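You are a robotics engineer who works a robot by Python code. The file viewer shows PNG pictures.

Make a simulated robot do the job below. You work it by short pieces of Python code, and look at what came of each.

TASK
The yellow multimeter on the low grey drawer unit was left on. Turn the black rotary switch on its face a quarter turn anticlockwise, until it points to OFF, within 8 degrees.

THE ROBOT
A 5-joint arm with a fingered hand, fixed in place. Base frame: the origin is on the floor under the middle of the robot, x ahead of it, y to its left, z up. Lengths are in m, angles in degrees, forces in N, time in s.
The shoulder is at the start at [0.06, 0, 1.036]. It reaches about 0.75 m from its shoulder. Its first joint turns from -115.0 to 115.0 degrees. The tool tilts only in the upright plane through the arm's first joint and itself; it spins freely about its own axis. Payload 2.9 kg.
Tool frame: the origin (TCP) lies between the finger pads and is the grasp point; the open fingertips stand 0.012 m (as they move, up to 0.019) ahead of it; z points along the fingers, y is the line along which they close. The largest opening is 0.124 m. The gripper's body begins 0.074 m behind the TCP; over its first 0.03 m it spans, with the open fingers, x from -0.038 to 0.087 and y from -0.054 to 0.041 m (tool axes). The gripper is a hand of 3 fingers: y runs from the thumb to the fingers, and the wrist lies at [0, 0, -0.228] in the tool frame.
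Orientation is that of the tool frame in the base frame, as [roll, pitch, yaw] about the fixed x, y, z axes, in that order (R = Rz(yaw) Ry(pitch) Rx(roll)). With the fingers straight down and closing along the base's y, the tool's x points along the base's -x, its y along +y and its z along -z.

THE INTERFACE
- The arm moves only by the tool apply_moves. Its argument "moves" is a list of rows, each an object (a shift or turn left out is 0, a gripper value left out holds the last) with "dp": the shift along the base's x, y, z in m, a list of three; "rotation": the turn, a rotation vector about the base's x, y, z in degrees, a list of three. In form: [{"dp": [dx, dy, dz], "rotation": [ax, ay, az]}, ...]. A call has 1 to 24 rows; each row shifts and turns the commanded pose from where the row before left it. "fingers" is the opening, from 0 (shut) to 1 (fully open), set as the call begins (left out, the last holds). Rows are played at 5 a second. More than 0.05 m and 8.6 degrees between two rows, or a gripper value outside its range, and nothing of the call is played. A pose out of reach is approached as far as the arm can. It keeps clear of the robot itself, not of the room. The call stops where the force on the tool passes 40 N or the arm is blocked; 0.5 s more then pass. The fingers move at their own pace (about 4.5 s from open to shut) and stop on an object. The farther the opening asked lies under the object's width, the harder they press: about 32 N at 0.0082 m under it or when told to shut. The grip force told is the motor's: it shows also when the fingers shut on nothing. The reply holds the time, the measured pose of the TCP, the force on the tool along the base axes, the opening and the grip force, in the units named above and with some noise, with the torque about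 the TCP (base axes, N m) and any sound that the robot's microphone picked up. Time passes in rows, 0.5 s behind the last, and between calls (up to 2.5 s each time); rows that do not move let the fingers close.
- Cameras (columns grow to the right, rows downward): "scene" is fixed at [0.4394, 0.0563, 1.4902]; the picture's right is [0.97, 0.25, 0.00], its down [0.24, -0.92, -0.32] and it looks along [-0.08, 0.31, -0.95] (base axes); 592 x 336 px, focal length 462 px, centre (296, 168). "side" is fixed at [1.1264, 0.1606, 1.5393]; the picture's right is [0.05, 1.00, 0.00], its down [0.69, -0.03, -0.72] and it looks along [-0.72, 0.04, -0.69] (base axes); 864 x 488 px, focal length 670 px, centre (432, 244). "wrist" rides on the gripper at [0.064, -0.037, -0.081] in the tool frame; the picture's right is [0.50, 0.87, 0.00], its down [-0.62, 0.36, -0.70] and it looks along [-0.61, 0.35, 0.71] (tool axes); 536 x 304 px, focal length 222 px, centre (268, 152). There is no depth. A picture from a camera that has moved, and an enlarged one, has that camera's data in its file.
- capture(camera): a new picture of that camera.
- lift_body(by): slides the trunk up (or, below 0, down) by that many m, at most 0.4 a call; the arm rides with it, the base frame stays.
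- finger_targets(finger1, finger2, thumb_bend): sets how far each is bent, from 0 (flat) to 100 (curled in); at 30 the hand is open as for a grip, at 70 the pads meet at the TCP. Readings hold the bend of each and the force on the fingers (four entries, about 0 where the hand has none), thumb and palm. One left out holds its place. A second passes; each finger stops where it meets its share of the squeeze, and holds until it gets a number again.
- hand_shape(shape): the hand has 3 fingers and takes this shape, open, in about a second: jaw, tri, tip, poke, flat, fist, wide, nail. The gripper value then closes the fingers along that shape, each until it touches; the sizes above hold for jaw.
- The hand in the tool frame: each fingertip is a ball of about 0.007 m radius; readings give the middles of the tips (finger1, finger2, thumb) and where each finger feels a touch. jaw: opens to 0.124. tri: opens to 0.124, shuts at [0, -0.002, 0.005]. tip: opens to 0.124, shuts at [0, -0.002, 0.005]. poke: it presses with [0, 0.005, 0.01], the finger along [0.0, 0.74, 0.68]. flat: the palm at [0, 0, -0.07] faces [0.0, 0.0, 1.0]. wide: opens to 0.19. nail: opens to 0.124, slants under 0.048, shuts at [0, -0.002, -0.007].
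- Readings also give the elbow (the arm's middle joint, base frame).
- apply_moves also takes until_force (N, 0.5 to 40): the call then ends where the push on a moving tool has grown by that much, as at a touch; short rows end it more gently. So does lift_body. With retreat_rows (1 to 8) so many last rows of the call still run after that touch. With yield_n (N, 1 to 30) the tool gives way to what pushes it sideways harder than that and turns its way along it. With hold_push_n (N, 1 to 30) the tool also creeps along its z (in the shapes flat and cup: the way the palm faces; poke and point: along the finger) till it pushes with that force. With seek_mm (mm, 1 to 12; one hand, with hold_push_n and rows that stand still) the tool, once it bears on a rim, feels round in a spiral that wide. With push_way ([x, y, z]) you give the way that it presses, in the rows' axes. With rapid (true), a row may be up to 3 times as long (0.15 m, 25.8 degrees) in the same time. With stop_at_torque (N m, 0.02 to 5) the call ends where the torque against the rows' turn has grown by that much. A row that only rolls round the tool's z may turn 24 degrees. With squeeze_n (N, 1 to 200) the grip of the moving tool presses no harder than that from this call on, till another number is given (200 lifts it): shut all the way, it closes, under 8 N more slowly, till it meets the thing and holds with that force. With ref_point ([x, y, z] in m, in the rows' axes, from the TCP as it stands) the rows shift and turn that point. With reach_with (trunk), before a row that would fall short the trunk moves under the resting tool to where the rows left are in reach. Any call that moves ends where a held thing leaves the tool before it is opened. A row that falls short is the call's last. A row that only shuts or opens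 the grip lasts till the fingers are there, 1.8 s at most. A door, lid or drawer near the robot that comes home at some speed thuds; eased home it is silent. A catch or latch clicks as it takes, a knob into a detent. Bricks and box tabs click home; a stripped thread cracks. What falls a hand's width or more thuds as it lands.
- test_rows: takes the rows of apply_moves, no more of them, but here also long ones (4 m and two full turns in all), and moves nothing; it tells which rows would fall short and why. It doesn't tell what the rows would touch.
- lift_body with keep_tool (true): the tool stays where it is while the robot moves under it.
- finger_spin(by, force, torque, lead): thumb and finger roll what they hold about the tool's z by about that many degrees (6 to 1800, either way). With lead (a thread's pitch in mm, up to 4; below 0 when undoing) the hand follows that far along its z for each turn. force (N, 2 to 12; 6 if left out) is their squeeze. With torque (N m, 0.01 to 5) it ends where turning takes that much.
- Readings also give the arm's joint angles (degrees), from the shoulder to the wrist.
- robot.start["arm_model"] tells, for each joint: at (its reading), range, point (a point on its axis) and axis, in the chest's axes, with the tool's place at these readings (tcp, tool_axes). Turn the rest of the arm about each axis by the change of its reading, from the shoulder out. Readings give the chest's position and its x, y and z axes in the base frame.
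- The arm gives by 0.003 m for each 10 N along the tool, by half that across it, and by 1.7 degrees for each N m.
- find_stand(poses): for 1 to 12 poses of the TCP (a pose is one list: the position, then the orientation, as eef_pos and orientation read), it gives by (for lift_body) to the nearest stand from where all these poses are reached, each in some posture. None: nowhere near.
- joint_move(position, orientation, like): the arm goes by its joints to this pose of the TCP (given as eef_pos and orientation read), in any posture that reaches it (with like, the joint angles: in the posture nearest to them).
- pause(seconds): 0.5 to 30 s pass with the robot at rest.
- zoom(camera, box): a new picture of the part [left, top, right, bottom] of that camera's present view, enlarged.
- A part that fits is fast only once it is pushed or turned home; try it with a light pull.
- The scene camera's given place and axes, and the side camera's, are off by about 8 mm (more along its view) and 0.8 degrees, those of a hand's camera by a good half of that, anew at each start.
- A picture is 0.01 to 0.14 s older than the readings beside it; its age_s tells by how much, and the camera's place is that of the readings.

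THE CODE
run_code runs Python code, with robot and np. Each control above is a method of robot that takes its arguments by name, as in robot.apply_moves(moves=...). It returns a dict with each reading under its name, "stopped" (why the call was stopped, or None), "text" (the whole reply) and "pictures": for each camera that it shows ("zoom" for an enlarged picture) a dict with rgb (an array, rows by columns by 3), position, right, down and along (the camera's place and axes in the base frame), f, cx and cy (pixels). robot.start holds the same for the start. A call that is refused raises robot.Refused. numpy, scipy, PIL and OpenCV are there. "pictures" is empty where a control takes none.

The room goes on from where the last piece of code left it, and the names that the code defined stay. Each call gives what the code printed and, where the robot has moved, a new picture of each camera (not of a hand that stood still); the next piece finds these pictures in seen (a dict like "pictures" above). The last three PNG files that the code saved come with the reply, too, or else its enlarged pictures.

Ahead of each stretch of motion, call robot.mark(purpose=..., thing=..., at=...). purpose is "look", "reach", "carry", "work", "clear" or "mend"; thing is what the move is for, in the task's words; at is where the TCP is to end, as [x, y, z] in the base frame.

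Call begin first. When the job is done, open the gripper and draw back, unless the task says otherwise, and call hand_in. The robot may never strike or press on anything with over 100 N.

Request:
begin()

```text
The code runs in /workdir/runs/start0.
t: 0.0
eef_pos: [0.2449, 0.2968, 0.9726]
orientation: [-179.8, 0.0, -179.9]
wrist_force: [0.1, 0.7, 0.0]
wrist_torque: [-0.01, -0.01, -0.01]
finger_gap: 0.1239
finger_force: 0.1
shape: jaw
bend: [30.0, 30.0, 30.0]
finger forces: [0.0, 0.0, 0.0, 0.0, 0.0, 0.0]
fingertips: [[0.0586, 0.0341, 0.0048], [-0.0584, 0.034, 0.0057], [0.0003, -0.0687, 0.005]]
joint angles: [-58.0, 21.8, 0.0, 101.0, 0.0, 57.1, -32.0]
elbow: [0.1375, 0.1203, 1.2966]
trunk travel left (down, up): [-0.577, 0.413]
chest position: [-0.0007, 0.0031, 1.036]
chest axes: [[1.0, 0.0, 0.0002], [0.0, 1.0, -0.0022], [-0.0002, 0.0022, 1.0]]
at 0 s; pictures: scene, wrist, side
```

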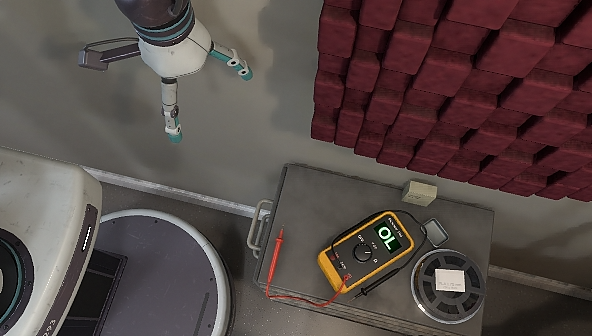

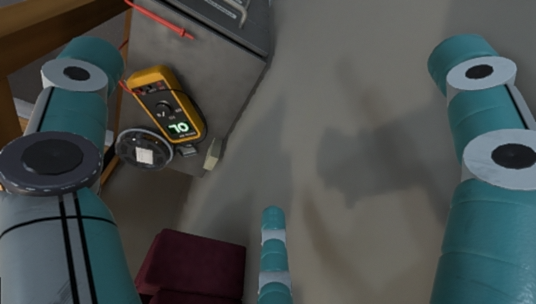

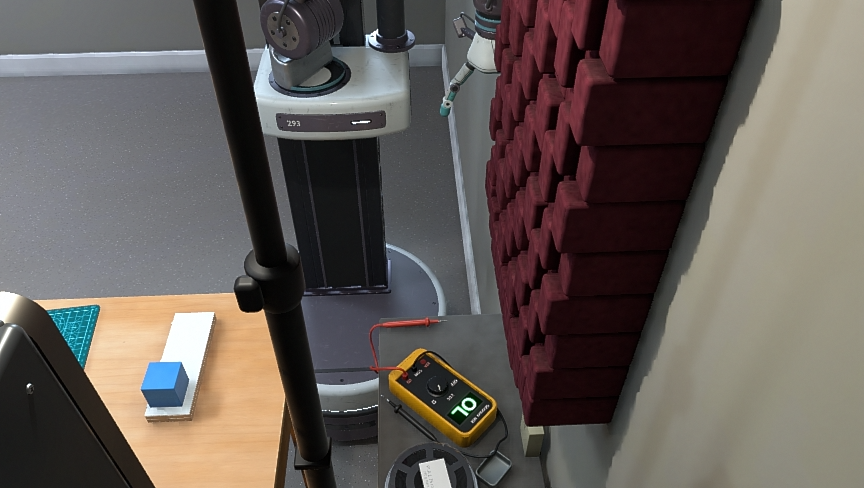

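```python
print(robot.start['arm_model'])
from PIL import Image
def sv(p,n):
    Image.fromarray(p['rgb']).save(n)
z1=robot.zoom(camera='scene',box=[315,205,425,300])['pictures']['zoom']; sv(z1,'z1.png')
z2=robot.zoom(camera='side',box=[380,340,510,452])['pictures']['zoom']; sv(z2,'z2.png')
z3=robot.zoom(camera='wrist',box=[115,60,220,150])['pictures']['zoom']; sv(z3,'z3.png')
for z in (z1,z2,z3): print({k:(v if k!='rgb' else v.shape) for k,v in z.items()})
for c,z in robot.start['pictures'].items(): print(c,{k:(v if k!='rgb' else v.shape) for k,v in z.items()})
```

```text
{'at': [-57.96, 21.83, 0.0, 100.97, 0.0, 57.14, -32.04], 'range': [[-112.0, 112.0], [-18.0, 155.0], [0.0, 0.0], [2.0, 147.0], [0.0, 0.0], [-115.0, 115.0], [-172.0, 172.0]], 'point': [[0.0601, -0.0021, -0.0999], [0.0602, -0.0023, 0.0001], [0.0776, 0.0253, 0.082], [0.1344, 0.1156, 0.2608], [0.1761, 0.1824, 0.2495], [0.2447, 0.2921, 0.1664], [0.2448, 0.2924, 0.0964]], 'axis': [[-0.0002, 0.0022, -1.0], [-0.8477, 0.5305, 0.0013], [0.0, 0.0, 0.0], [-0.8477, 0.5305, 0.0013], [0.0, 0.0, 0.0], [-0.8477, 0.5305, 0.0013], [0.0004, 0.0032, -1.0]], 'slides': [False, False, False, False, False, False, False], 'tcp': [0.2448, 0.2929, -0.0618], 'tool_axes': [[-1.0, 0.0, -0.0004], [0.0, 1.0, 0.0032], [0.0004, 0.0032, -1.0]]}
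{'position': array([0.4394, 0.0563, 1.4902]), 'right': array([0.9686, 0.2487, 0.    ]), 'down': array([ 0.2358, -0.9182, -0.3183]), 'along': array([-0.0792,  0.3083, -0.948 ]), 'f': 1632.5, 'cx': 34.3, 'cy': -130.9, 'age_s': 0.09, 'rgb': (336, 592, 3)}
{'position': array([1.1264, 0.1606, 1.5393]), 'right': array([0.0497, 0.9988, 0.    ]), 'down': array([ 0.6935, -0.0345, -0.7197]), 'along': array([-0.7188,  0.0358, -0.6943]), 'f': 2921.0, 'cx': 375.4, 'cy': -418.3, 'age_s': 0.075, 'rgb': (488, 864, 3)}
{'position': array([0.1795, 0.2581, 1.0535]), 'right': array([-0.4986,  0.8668, -0.0023]), 'down': array([0.6167, 0.3565, 0.7019]), 'along': array([ 0.6093,  0.3486, -0.7122]), 'f': 751.1, 'cx': 607.5, 'cy': 310.8, 'age_s': 0.028, 'rgb': (304, 536, 3)}
scene {'position': array([0.4394, 0.0563, 1.4902]), 'right': array([0.9686, 0.2487, 0.    ]), 'down': array([ 0.2358, -0.9182, -0.3183]), 'along': array([-0.0792,  0.3083, -0.948 ]), 'f': 461.6, 'cx': 296.0, 'cy': 168.0, 'age_s': 0.09, 'rgb': (336, 592, 3)}
wrist {'position': array([0.1795, 0.2581, 1.0535]), 'right': array([-0.4986,  0.8668, -0.0023]), 'down': array([0.6167, 0.3565, 0.7019]), 'along': array([ 0.6093,  0.3486, -0.7122]), 'f': 222.4, 'cx': 268.0, 'cy': 152.0, 'age_s': 0.028, 'rgb': (304, 536, 3)}
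side {'position': array([1.1264, 0.1606, 1.5393]), 'right': array([0.0497, 0.9988, 0.    ]), 'down': array([ 0.6935, -0.0345, -0.7197]), 'along': array([-0.7188,  0.0358, -0.6943]), 'f': 670.4, 'cx': 432.0, 'cy': 244.0, 'age_s': 0.075, 'rgb': (488, 864, 3)}
at 0 s; pictures: z1.png, z2.png, z3.png
```

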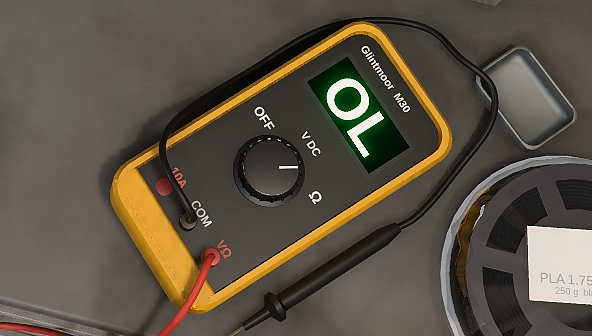

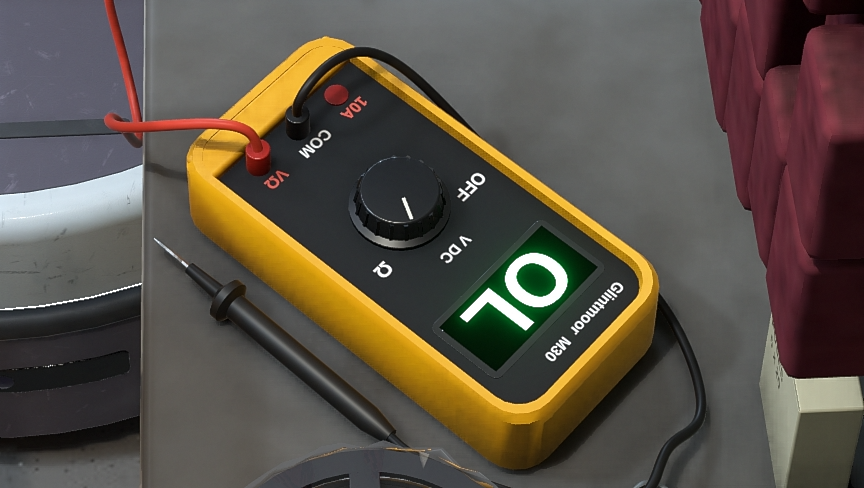

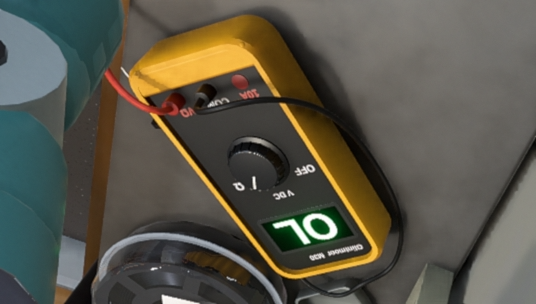

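```python
a=robot.zoom(camera='scene',box=[315,226,413,282])['pictures']['zoom']; 
b=robot.zoom(camera='side',box=[365,346,509,427])['pictures']['zoom']; 
c=robot.zoom(camera='wrist',box=[120,83,209,133])['pictures']['zoom']; 
def svb(p,n,k=2):
    im=Image.fromarray(p['rgb']); im.resize((im.width*k,im.height*k),Image.LANCZOS).save(n)
svb(a,'z1.png');svb(b,'z2.png');svb(c,'z3.png')
for z in (a,b,c): print({k:(v if k!='rgb' else v.shape) for k,v in z.items()})
```

```text
{'position': array([0.4394, 0.0563, 1.4902]), 'right': array([0.9686, 0.2487, 0.    ]), 'down': array([ 0.2358, -0.9182, -0.3183]), 'along': array([-0.0792,  0.3083, -0.948 ]), 'f': 2769.5, 'cx': -112.0, 'cy': -348.0, 'age_s': 0.09, 'rgb': (336, 592, 3)}
{'position': array([1.1264, 0.1606, 1.5393]), 'right': array([0.0497, 0.9988, 0.    ]), 'down': array([ 0.6935, -0.0345, -0.7197]), 'along': array([-0.7188,  0.0358, -0.6943]), 'f': 4022.3, 'cx': 402.0, 'cy': -611.0, 'age_s': 0.075, 'rgb': (488, 864, 3)}
{'position': array([0.1795, 0.2581, 1.0535]), 'right': array([-0.4986,  0.8668, -0.0023]), 'down': array([0.6167, 0.3565, 0.7019]), 'along': array([ 0.6093,  0.3486, -0.7122]), 'f': 1339.3, 'cx': 891.3, 'cy': 417.0, 'age_s': 0.028, 'rgb': (304, 536, 3)}
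at 0 s; pictures: z1.png, z2.png, z3.png
```

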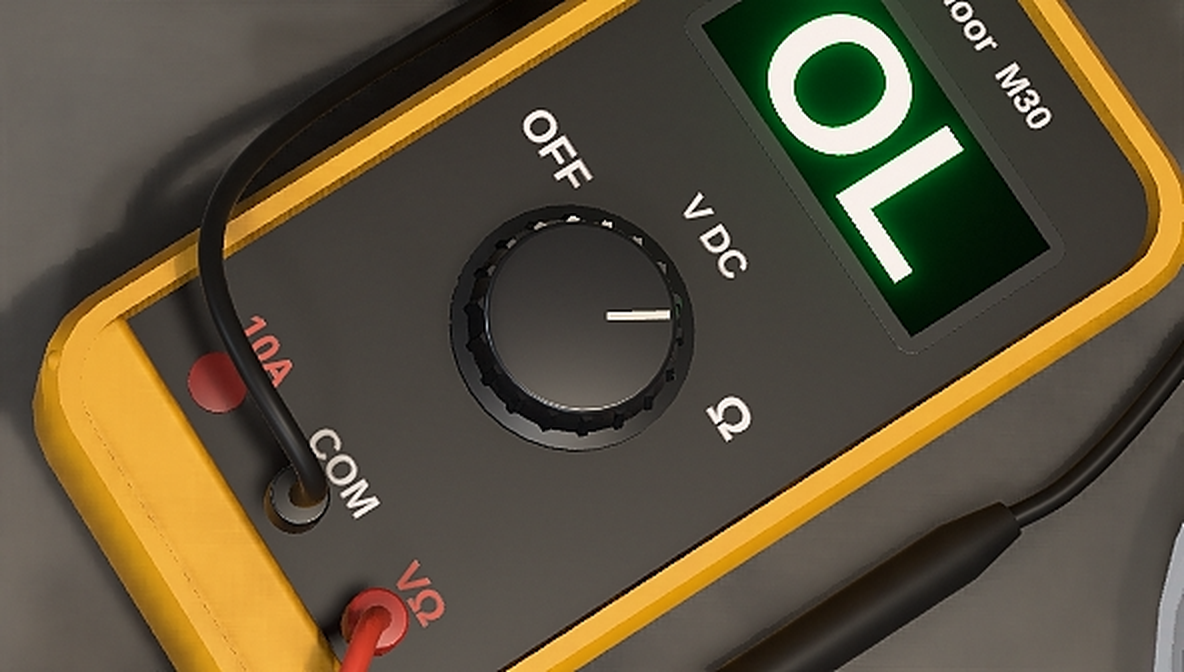

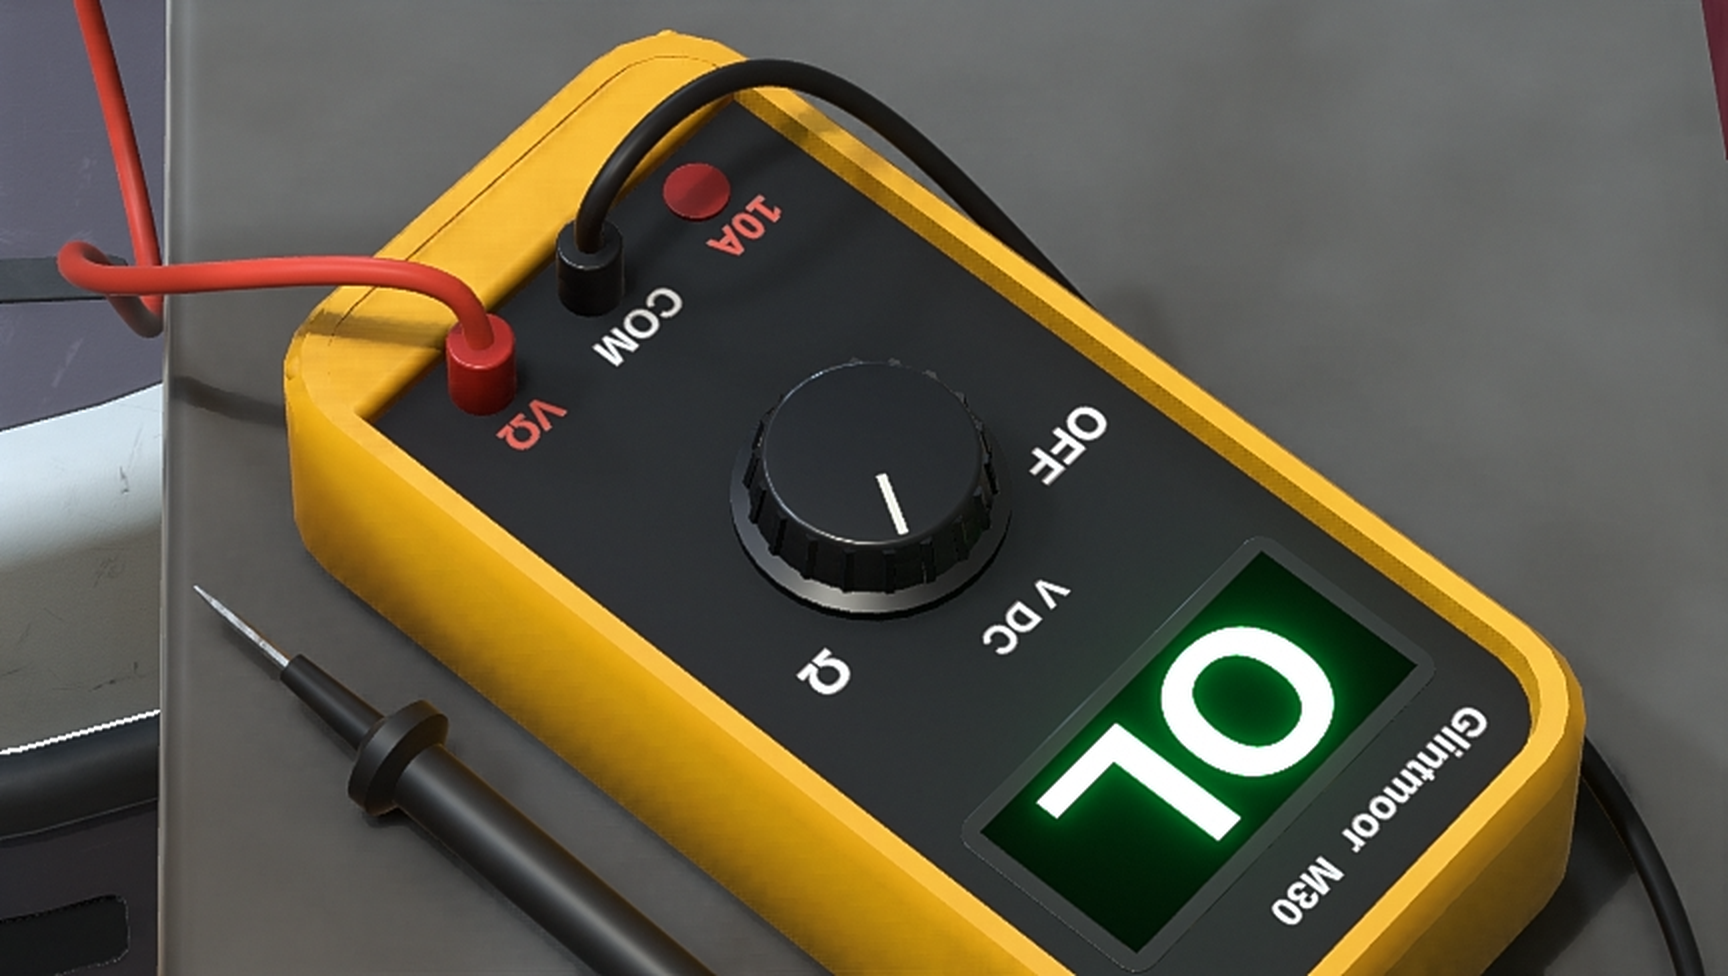

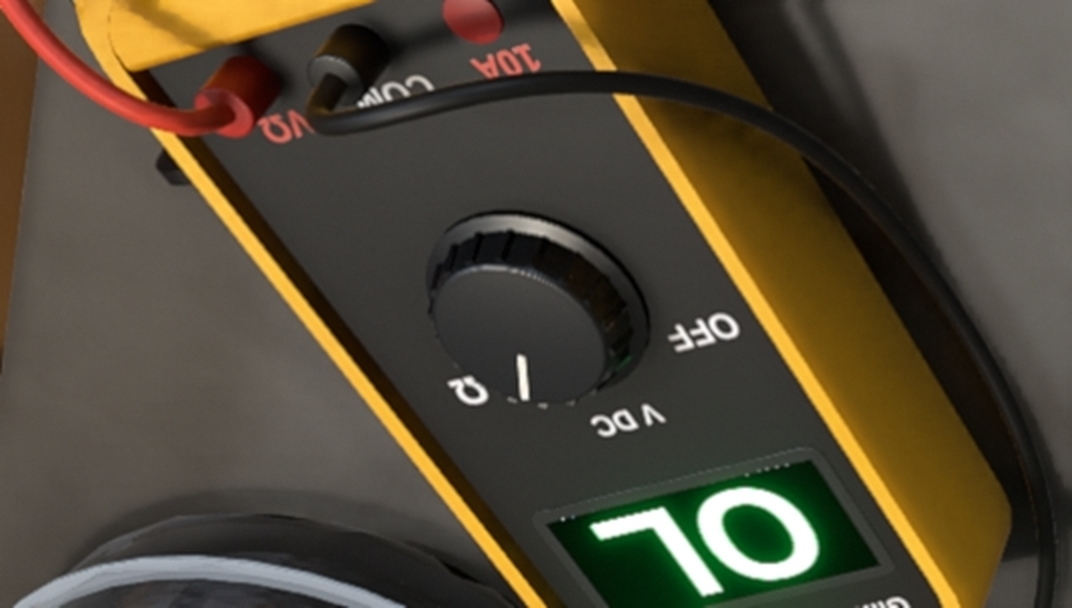

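```python
def ray(p,u,v):
    d=p['along']+p['right']*(u-p['cx'])/p['f']+p['down']*(v-p['cy'])/p['f']
    return np.array(p['position']),d/np.linalg.norm(d)
def tri(rs):
    A=np.zeros((3,3));B=np.zeros(3)
    for o,d in rs:
        M=np.eye(3)-np.outer(d,d);A+=M;B+=M@o
    x=np.linalg.solve(A,B)
    return x,[float(np.round(np.linalg.norm(np.cross(x-o,d)),4)) for o,d in rs]
def proj(p,x):
    d=np.array(x)-p['position'];z=d@p['along']
    return np.array([p['cx']+p['f']*(d@p['right'])/z,p['cy']+p['f']*(d@p['down'])/z])
def onz(p,u,v,z):
    o,d=ray(p,u,v);return o+d*(z-o[2])/d[2]
np.set_printoptions(precision=4,suppress=True)
F={'ptr_in':[(607,317),(883,475),(522,355)],
'ptr_out':[(670,314),(902,532),(525,400)],
'OFF':[(557,150),(1068,445),(704,331)],
'VDC':[(714,238),(1025,616),(628,421)],
'Ohm':[(729,417),(825,672),(468,390)],
'10Adot':[(218,382),(696,191),(472,17)],
'disp_bl':[(700,25),(1263,550),(811,460)],
'disp_br':[(912,338),(980,832),(549,523)],
'disp_tr':[(1051,247),(1138,953),None],
'VOlab':[(421,594),(532,424),(287,128)],
'10Alab':[(268,351),(745,227),(505,62)],
'top':[(580,316),(872,452),(519,335)],
'skirt':[(572,328),(871,500),None],
}
P={}
for k,v in F.items():
    rs=[ray(p,q[0]/2,q[1]/2) for p,q in zip((a,b,c),v) if q]
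    P[k]=tri(rs)[0]
    print(k,tri(rs),tri(rs[:2]))
```

```text
ptr_in (array([0.5292, 0.2012, 0.656 ]), [0.0024, 0.0006, 0.0019]) (array([0.53  , 0.2019, 0.6577]), [0.0014, 0.0014])
ptr_out (array([0.5383, 0.2036, 0.6566]), [0.0027, 0.0011, 0.0017]) (array([0.539 , 0.2042, 0.6582]), [0.0018, 0.0018])
OFF (array([0.5178, 0.2266, 0.6441]), [0.0023, 0.0008, 0.0015]) (array([0.5187, 0.227 , 0.6461]), [0.0014, 0.0014])
VDC (array([0.544 , 0.2192, 0.6448]), [0.0021, 0.001, 0.0013]) (array([0.5446, 0.2196, 0.6461]), [0.0015, 0.0015])
Ohm (array([0.5514, 0.1927, 0.6454]), [0.0026, 0.0008, 0.0019]) (array([0.552 , 0.1935, 0.6467]), [0.0016, 0.0016])
10Adot (array([0.475 , 0.1788, 0.6447]), [0.0029, 0.0004, 0.0025]) (array([0.4763, 0.1797, 0.6471]), [0.0014, 0.0014])
disp_bl (array([0.5356, 0.251 , 0.6449]), [0.002, 0.0011, 0.001]) (array([0.5361, 0.2513, 0.6461]), [0.0015, 0.0015])
disp_br (array([0.5758, 0.2116, 0.6451]), [0.0024, 0.0013, 0.0012]) (array([0.5765, 0.2119, 0.6469]), [0.0017, 0.0017])
disp_tr (array([0.5944, 0.2306, 0.6466]), [0.0018, 0.0018]) (array([0.5944, 0.2306, 0.6466]), [0.0018, 0.0018])
VOlab (array([0.5115, 0.1557, 0.6451]), [0.0029, 0.0004, 0.0025]) (array([0.5126, 0.1567, 0.647 ]), [0.0014, 0.0014])
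10Alab (array([0.4811, 0.1852, 0.6443]), [0.003, 0.0004, 0.0027]) (array([0.4826, 0.1861, 0.6472]), [0.0014, 0.0014])
top (array([0.5253, 0.2001, 0.6558]), [0.0027, 0.0007, 0.0021]) (array([0.5261, 0.2009, 0.6573]), [0.0016, 0.0016])
skirt (array([0.5264, 0.2008, 0.6468]), [0.0015, 0.0015]) (array([0.5264, 0.2008, 0.6468]), [0.0015, 0.0015])
at 0 s; pictures: none, as the robot has not moved
```

```python
S=robot.capture(camera='scene')['pictures']['scene'];D=robot.capture(camera='side')['pictures']['side'];W=robot.capture(camera='wrist')['pictures']['wrist']
svb(S,'z1.png',3);svb(D,'z2.png',2);svb(W,'z3.png',3)
```

```text
at 0 s; pictures: z1.png, z2.png, z3.png
```

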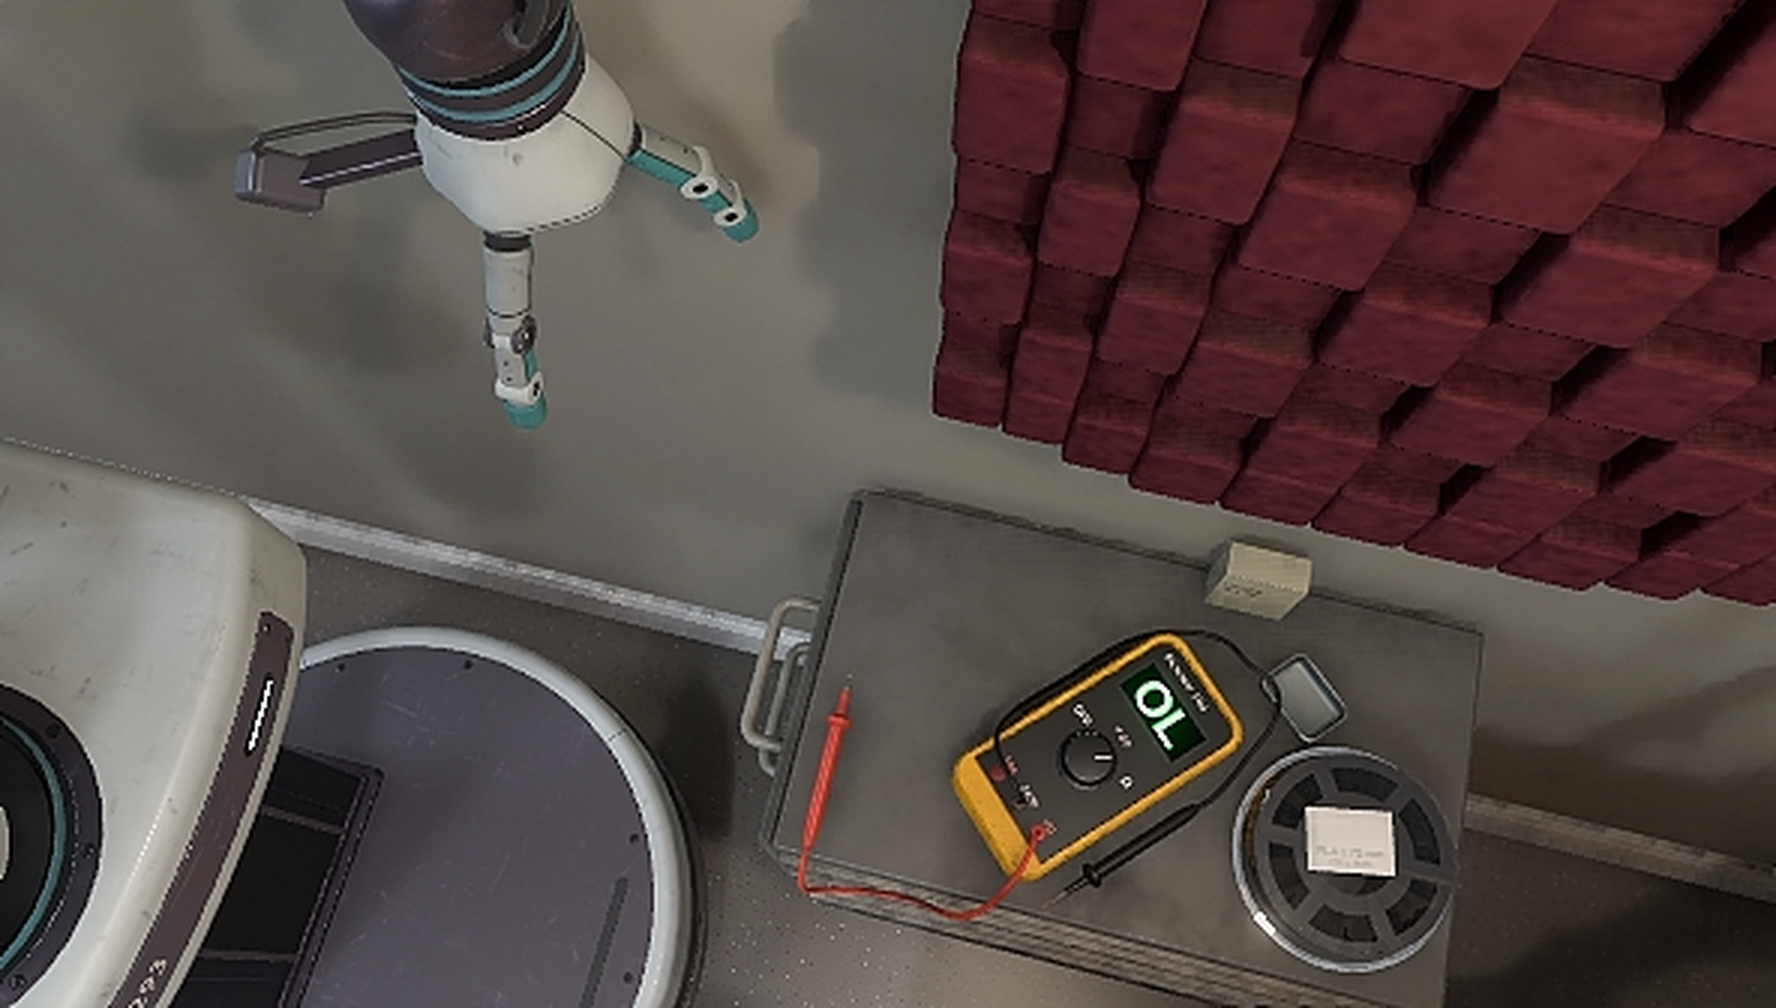

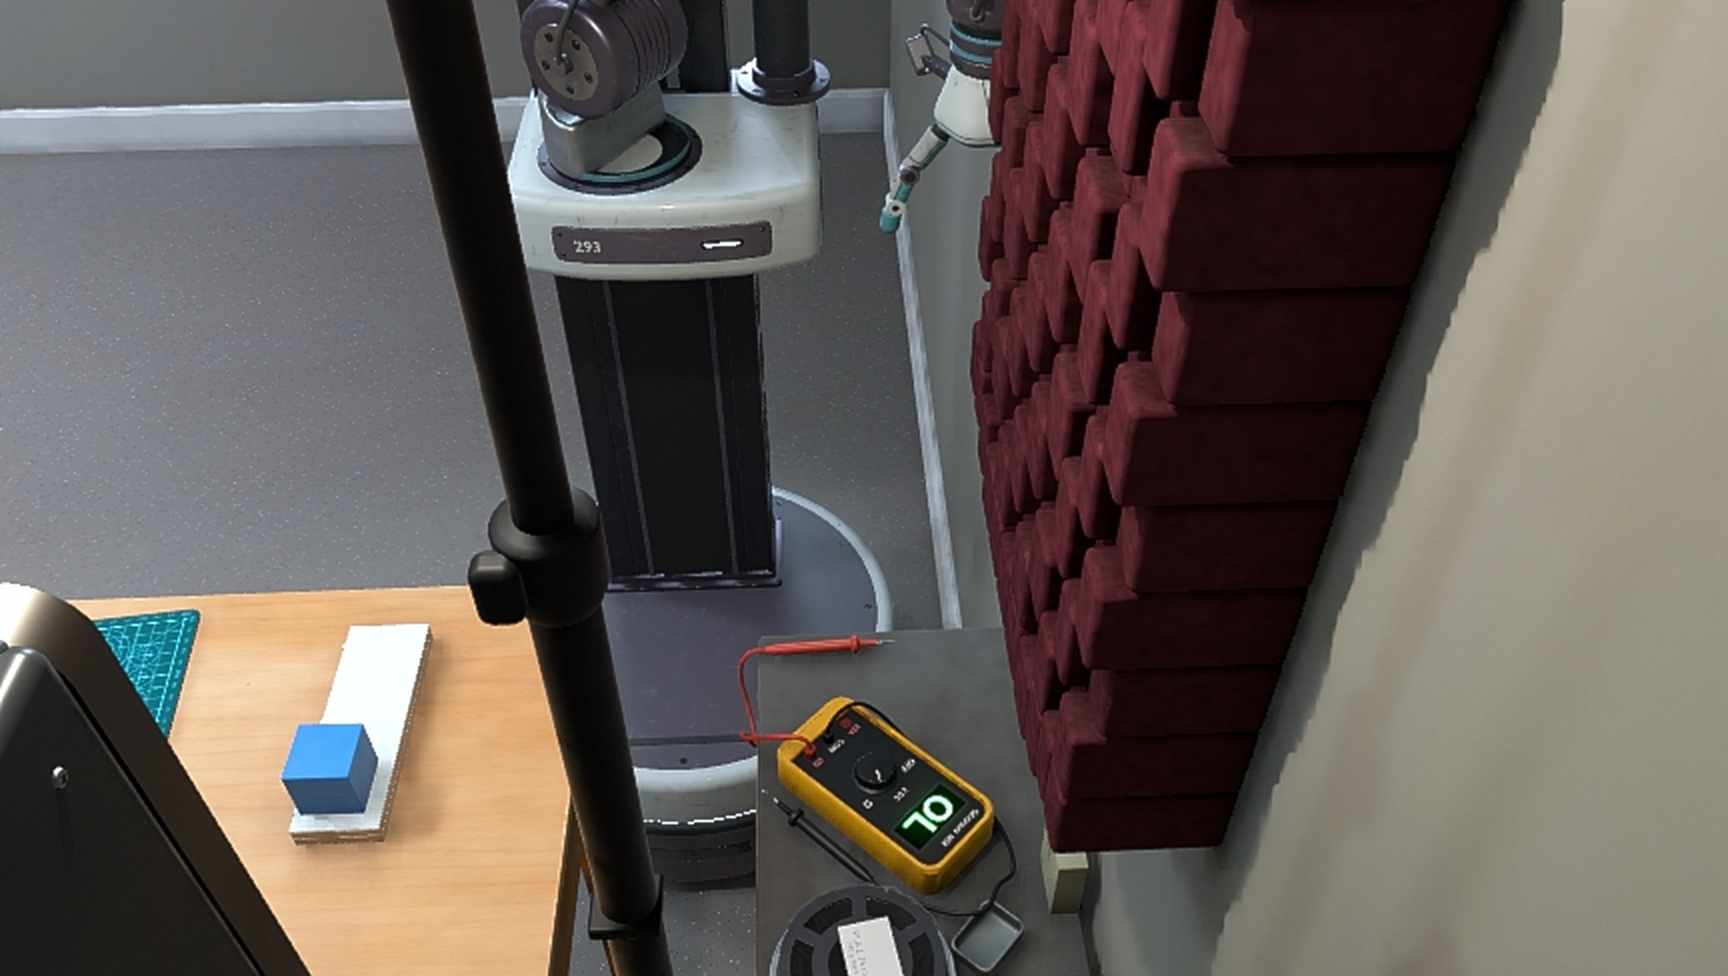

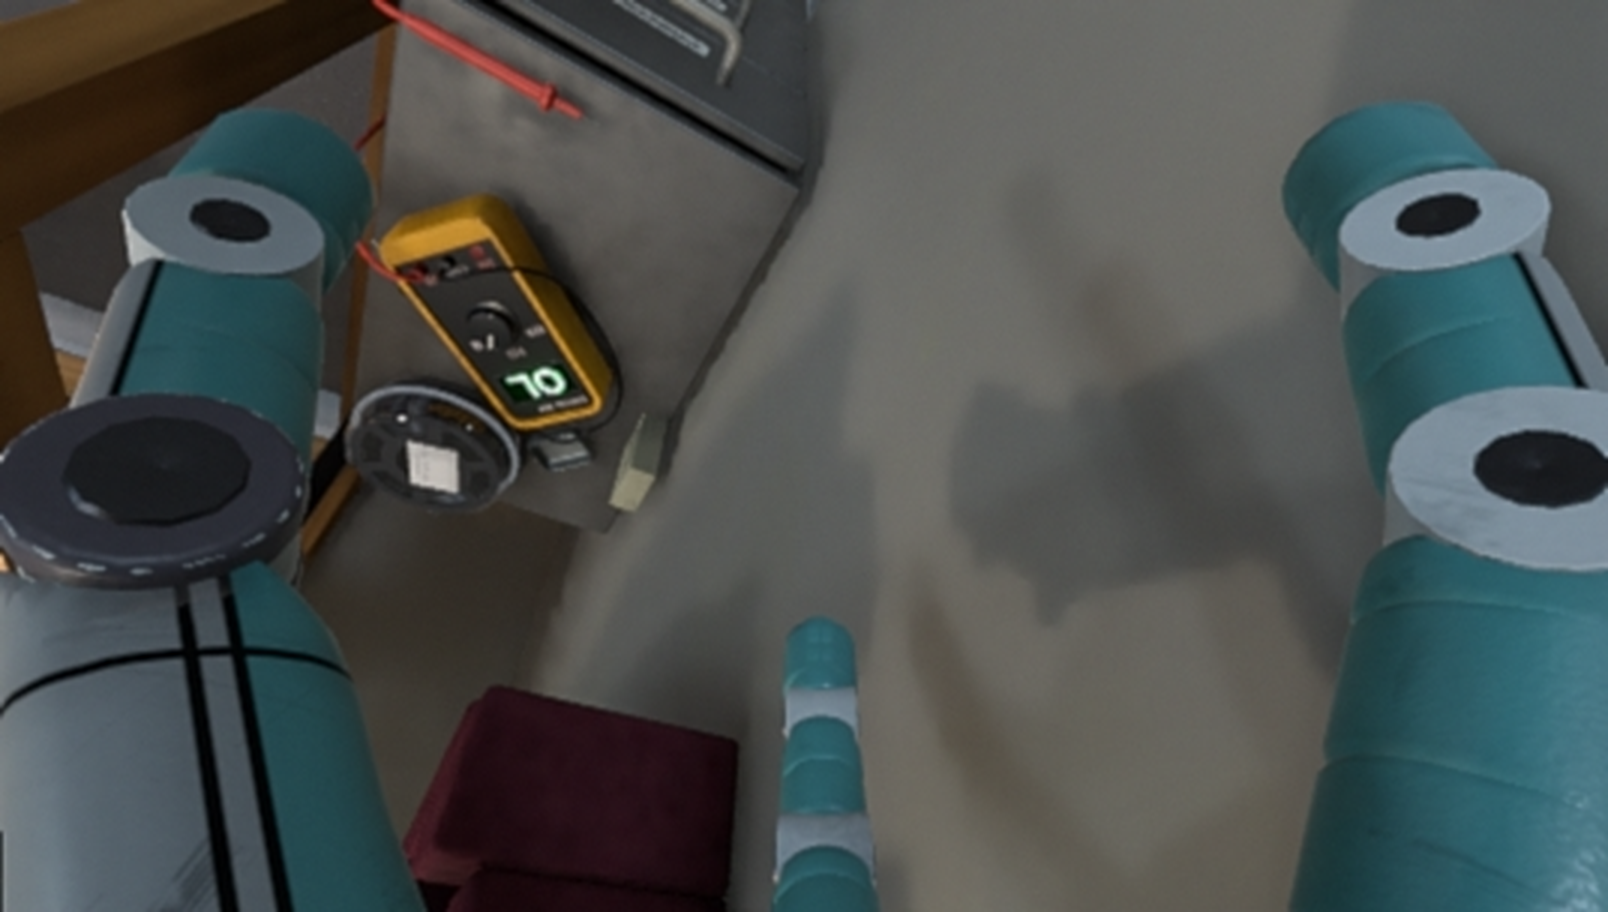

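```python
print('foam corner',tri([ray(S,934/3,412/3),ray(W,490/3,687/3)]))
print('unit corner',tri([ray(S,862/3,495/3),ray(W,803/3,185/3)]))
print('unit corner far',tri([ray(S,1482/3,632/3),ray(W,607/3,530/3)]))
print('red probe tip',tri([ray(S,850/3,676/3),ray(D,893/2,641/2)]))
def ony(p,u,v,y):
    o,d=ray(p,u,v);return o+d*(y-o[1])/d[1]
def onx(p,u,v,x):
    o,d=ray(p,u,v);return o+d*(x-o[0])/d[0]
for y in (0.37,0.38,0.39,0.40):
    q=ony(D,1222/2,846/2,y); print(y,q,ony(W,738/3,740/3,y),onx(D,1055/2,850/2,q[0]),onx(D,1160/2,290/2,q[0]),onx(D,1085/2,667/2,q[0]))
print('thumb',tri([ray(S,525/3,412/3),ray(D,890/2,221/2)]))
# pole
for uv in [(430,0),(540,540),(625,910)]:
    print([onz(D,uv[0]/2,uv[1]/2,z) for z in (1.4,1.2,1.0,0.8)])
print('red plug top',tri([ray(a,378/2,618/2),ray(b,481/2,342/2),ray(c,222/2,112/2)]))
print('black plug top',tri([ray(a,300/2,495/2),ray(b,590/2,246/2),ray(c,334/2,80/2)]))
```

```text
foam corner (array([0.4031, 0.2729, 0.9551]), [0.0013, 0.0013])
unit corner (array([0.3456, 0.3511, 0.592 ]), [0.0008, 0.0008])
unit corner far (array([0.7628, 0.3531, 0.6062]), [0.0017, 0.0017])
red probe tip (array([0.3719, 0.2225, 0.6214]), [0.0013, 0.0013])
0.37 [0.7549 0.37   0.9064] [0.4281 0.37   0.942 ] [0.7549 0.2802 0.9098] [0.7549 0.2805 1.2697] [0.7549 0.2783 1.0641]
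0.38 [0.7371 0.38   0.8761] [0.4503 0.38   0.932 ] [0.7371 0.2859 0.8797] [0.7371 0.2862 1.2568] [0.7371 0.2839 1.0414]
0.39 [0.7194 0.39   0.8459] [0.4725 0.39   0.922 ] [0.7194 0.2916 0.8497] [0.7194 0.2919 1.2439] [0.7194 0.2896 1.0188]
0.4 [0.7016 0.4    0.8157] [0.4948 0.4    0.9121] [0.7016 0.2973 0.8196] [0.7016 0.2976 1.231 ] [0.7016 0.2952 0.9961]
thumb (array([0.2448, 0.2253, 0.9722]), [0.0009, 0.0009])
[array([0.8083, 0.072 , 1.4   ]), array([ 0.3516, -0.0552,  1.2   ]), array([-0.1051, -0.1823,  1.    ]), array([-0.5618, -0.3095,  0.8   ])]
[array([0.9906, 0.1207, 1.4   ]), array([0.7957, 0.0634, 1.2   ]), array([0.6008, 0.0061, 1.    ]), array([ 0.4058, -0.0512,  0.8   ])]
[array([1.0493, 0.1374, 1.4   ]), array([0.9387, 0.1042, 1.2   ]), array([0.8281, 0.0709, 1.    ]), array([0.7174, 0.0377, 0.8   ])]
red plug top (array([0.5053, 0.1491, 0.6556]), [0.0031, 0.0004, 0.003])
black plug top (array([0.4903, 0.1639, 0.655 ]), [0.003, 0.0003, 0.0029])
at 0 s; pictures: none, as the robot has not moved
```

```python
K=np.array([0.5255,0.2003])
poses=[[K[0],K[1],z,180,0,yaw] for z in (0.72,0.66) for yaw in (160,-110)]
print(robot.find_stand(poses=poses)['text'])
poses=[[K[0]+0.006,K[1]+0.004,z,180,0,yaw] for z in (0.72,0.655) for yaw in (160,-110)]
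print(robot.find_stand(poses=poses)['text'])
m=robot.start['arm_model'];pt=np.array(m['point'])
print(np.linalg.norm(pt[3]-pt[1]),np.linalg.norm(pt[5]-pt[3]))
from scipy.spatial.transform import Rotation as Rot
def fk(q):
    pts=[np.array(p,float) for p in m['point']]+[np.array(m['tcp'],float)];ax=[np.array(x,float) for x in m['axis']];T=np.array(m['tool_axes'])
    for i in range(7):
        if np.linalg.norm(ax[i])<.5: continue
        R=Rot.from_rotvec(ax[i]*np.radians(q[i]-m['at'][i]))
        for j in range(i+1,8): pts[j]=pts[i]+R.apply(pts[j]-pts[i])
        for j in range(i+1,7): ax[j]=R.apply(ax[j])
        T=R.apply(T)
    return np.array(pts),T
for e in (2,10,20,30,40):
    p,T=fk([-23,70,0,e,0,90,0]);print(e,np.linalg.norm(p[5]-p[1]))
print(np.hypot(K[0]-0.0595,K[1]-0.001))
```

```text
by: None
by: None
0.29558508081430634 0.228538180617594
2 0.5209644632905647
10 0.5236911937252127
20 0.5235702102199146
30 0.5195300401723745
40 0.5116029829312424
0.5068298432412992
at 0 s; pictures: scene, wrist, side
```

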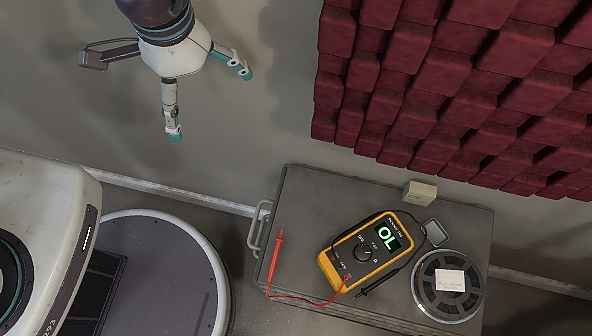

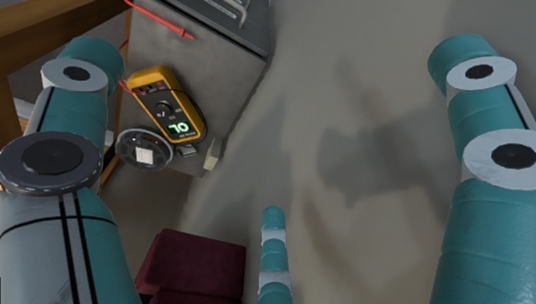

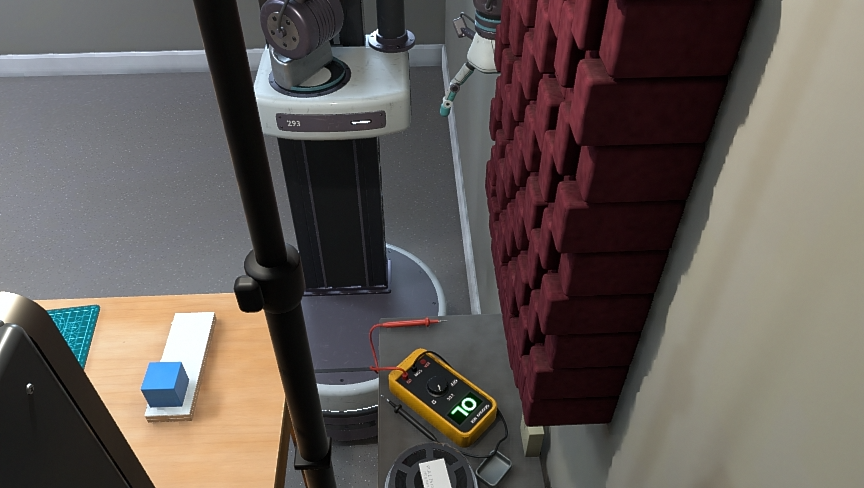

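```python
u=np.array([K[0]-0.0595,K[1]-0.001,0]);u/=np.linalg.norm(u)
n=np.cross([0,0,1],u)
def ori(yaw,lean):
    R=Rot.from_rotvec(-n*np.radians(lean))*Rot.from_euler('xyz',[180,0,yaw],degrees=True)
    return R
for lean in (0,2,4,6,10):
    for back in (0,0.01,0.03):
        p=np.array([K[0],K[1],0.66])-u*back
        print(lean,back,robot.find_stand(poses=[list(map(float,p))+list(map(float,ori(160,lean).as_euler('xyz',degrees=True)))])['text'])
p0=np.array(robot.start['eef_pos'])
print(robot.test_rows(moves=[{'dp':list(np.array([0.35,0.19,0.85])-p0),'rotation':[0,0,-20]},{'dp':[K[0]-0.35,K[1]-0.19,-0.13]},{'dp':[0,0,-0.06]}])['text'])
```

```text
0 0 by: None
0 0.01 by: None
0 0.03 by: -0.1
2 0 by: None
2 0.01 by: -0.1
2 0.03 by: -0.1
4 0 by: -0.1
4 0.01 by: -0.1
4 0.03 by: -0.1
6 0 by: -0.1
6 0.01 by: -0.1
6 0.03 by: -0.1
10 0 by: -0.1
10 0.01 by: -0.1
10 0.03 by: -0.1
would fall short: row 3 (row 3: the arm is stretched; short by 0.007 m and 0.0 degrees; the last pose is in reach with the trunk moved by -0.05 m; with reach_with the robot looks for a place from which the rows are in reach)
fingertips at the last pose, as now bent (base frame): [[0.481, 0.252, 0.656], [0.592, 0.211, 0.656], [0.502, 0.135, 0.656]]
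at 0 s; pictures: scene, wrist, side
```

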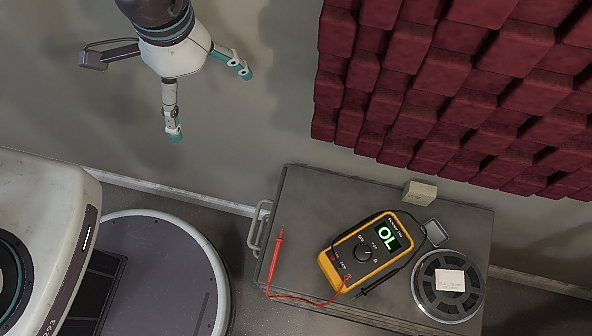

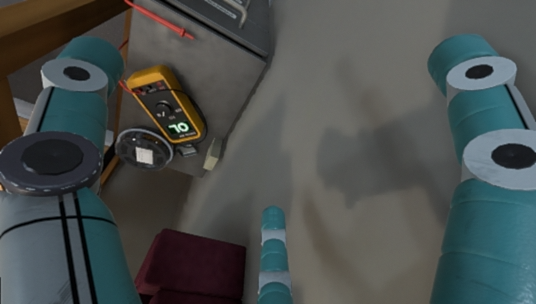

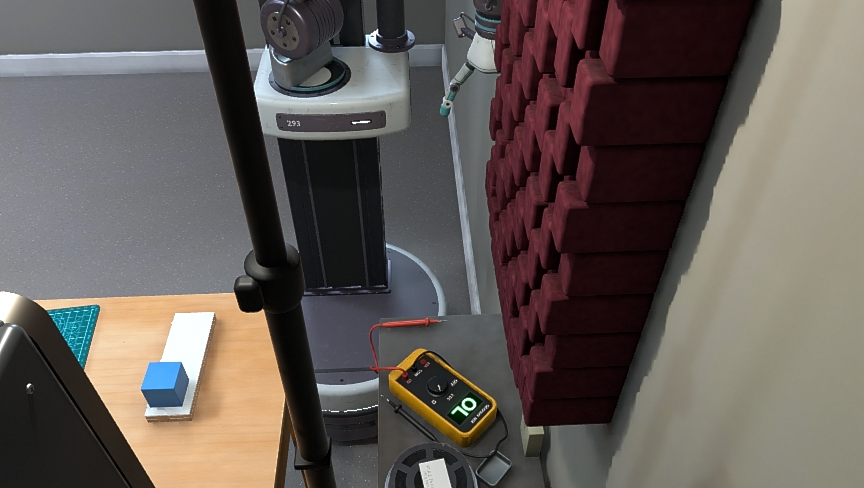

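```python
H=np.array([K[0],K[1],0.695])
robot.mark(purpose='reach',thing='black rotary switch of the multimeter',at=[float(K[0]),float(K[1]),0.665])
r=robot.lift_body(by=-0.14);print(r['text'])
p0=np.array(r['eef_pos']);R0=Rot.from_euler('xyz',r['orientation'],degrees=True)
N=20
s=np.linspace(0,1,N+1);t=0.5*s+0.5*(3*s**2-2*s**3)
C=[p0,np.array([0.27,0.14,0.80]),np.array([K[0],K[1],0.79]),H]
B=np.array([(1-x)**3*C[0]+3*x*(1-x)**2*C[1]+3*x*x*(1-x)*C[2]+x**3*C[3] for x in t])
rows=[{'dp':(B[i+1]-B[i]).tolist(),'rotation':[0,0,float(-20*(t[i+1]-t[i]))]} for i in range(N)]
tr=robot.test_rows(moves=rows);print(tr['text'])
if r['stopped'] is None and 'would fall short: row' not in tr['text']:
    r=robot.apply_moves(moves=rows,fingers=0.42);print(r['text'])
```

```text
t: 2.2
eef_pos: [0.244, 0.2965, 0.8341]
orientation: [-179.8, 0.1, -179.9]
wrist_force: [0.5, -0.3, -1.0]
wrist_torque: [0.0, -0.01, 0.0]
finger_gap: 0.1239
finger_force: 0.1
shape: jaw
bend: [30.0, 30.0, 30.0]
finger forces: [0.1, 0.0, 0.0, 0.0, 0.1, 0.0]
fingertips: [[0.0586, 0.0341, 0.0048], [-0.0584, 0.034, 0.0057], [0.0003, -0.0687, 0.005]]
joint angles: [-58.0, 21.9, 0.0, 100.9, 0.0, 57.2, -32.0]
elbow: [0.1368, 0.118, 1.1566]
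trunk travel left (down, up): [-0.437, 0.553]
chest position: [0.0002, 0.0015, 0.8957]
chest axes: [[1.0, 0.0, 0.0002], [0.0, 1.0, -0.0022], [-0.0002, 0.0022, 1.0]]
every row is in reach
fingertips at the last pose, as now bent (base frame): [[0.482, 0.252, 0.689], [0.593, 0.212, 0.689], [0.503, 0.135, 0.689]]
t: 7.2
eef_pos: [0.5251, 0.1993, 0.6947]
orientation: [-180.0, 0.0, 160.0]
wrist_force: [-0.3, 0.2, 0.0]
wrist_torque: [0.01, 0.01, 0.05]
finger_gap: 0.0518
finger_force: 0.1
shape: jaw
bend: [54.0, 54.0, 53.0]
finger forces: [0.1, 0.0, 0.1, 0.1, 0.0, 0.0]
fingertips: [[0.0276, 0.016, 0.0048], [-0.0275, 0.0156, 0.0051], [0.0001, -0.0333, 0.005]]
joint angles: [-23.1, 67.3, 0.0, 45.0, 0.0, 67.6, -46.9]
elbow: [0.3199, 0.1112, 0.981]
joints allow a turn about the tool's z of: [210.0, -120.0]
trunk travel left (down, up): [-0.437, 0.553]
chest position: [0.0015, 0.0016, 0.897]
chest axes: [[1.0, 0.0, -0.0011], [0.0, 1.0, -0.002], [0.0011, 0.002, 1.0]]
at 7 s; pictures: scene, wrist, side
```

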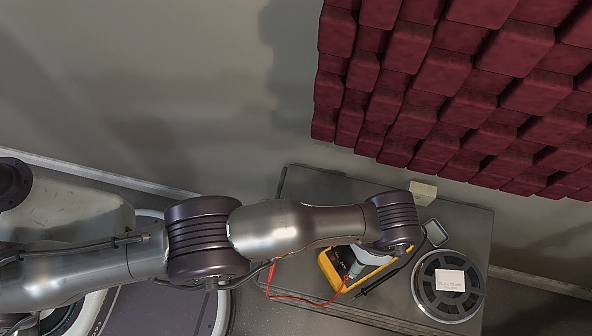

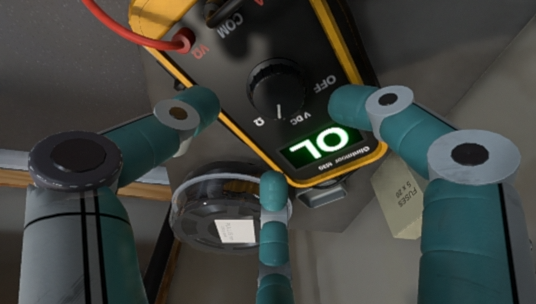

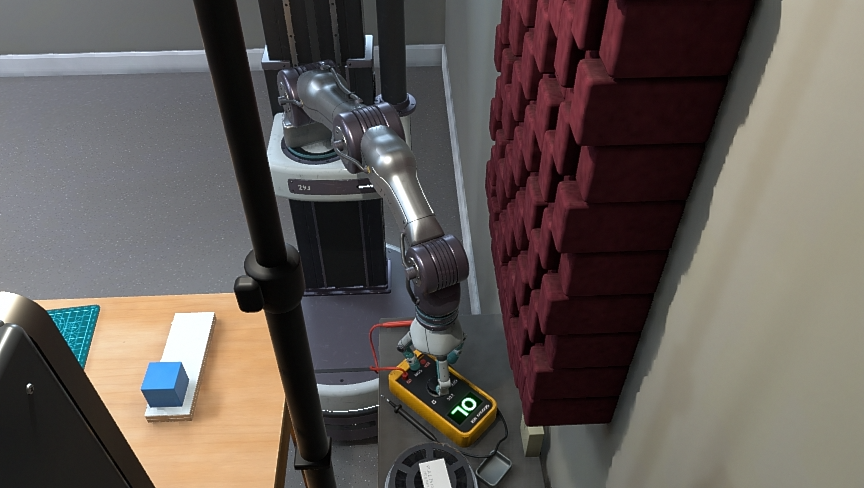

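```python
from PIL import ImageDraw
w1=robot.zoom(camera='wrist',box=[160,20,390,200])['pictures']['zoom']
w2=robot.zoom(camera='wrist',box=[220,52,356,130])['pictures']['zoom']
d1=robot.zoom(camera='side',box=[365,336,509,417])['pictures']['zoom']
def tips(r):
    R=Rot.from_euler('xyz',r['orientation'],degrees=True)
    return np.array(r['eef_pos'])+R.apply(np.array(r['fingertips']))
def ov(p,n,pts,k=3,balls=()):
    im=Image.fromarray(p['rgb']); im=im.resize((im.width*k,im.height*k),Image.LANCZOS);d=ImageDraw.Draw(im)
    for x in pts:
        q=proj(p,x)*k; d.ellipse([q[0]-3,q[1]-3,q[0]+3,q[1]+3],fill=(255,0,255))
    for x in balls:
        q=proj(p,x)*k; rr=0.007*p['f']*k/((x-p['position'])@p['along']); d.ellipse([q[0]-rr,q[1]-rr,q[0]+rr,q[1]+rr],outline=(255,255,0))
    im.save(n)
ov(w1,'z1.png',P.values(),3,tips(r));ov(w2,'z2.png',P.values(),3,tips(r));ov(d1,'z3.png',P.values(),2,tips(r))
print({k:v for k,v in w2.items() if k!='rgb'})
```

```text
{'position': array([0.4516, 0.1859, 0.7747]), 'right': array([-0.1737,  0.9848, -0.0006]), 'down': array([0.7012, 0.124 , 0.7021]), 'along': array([ 0.6916,  0.1215, -0.7121]), 'f': 866.7, 'cx': 190.1, 'cy': 389.7, 'age_s': 0.042}
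at 7 s; pictures: z1.png, z2.png, z3.png
```

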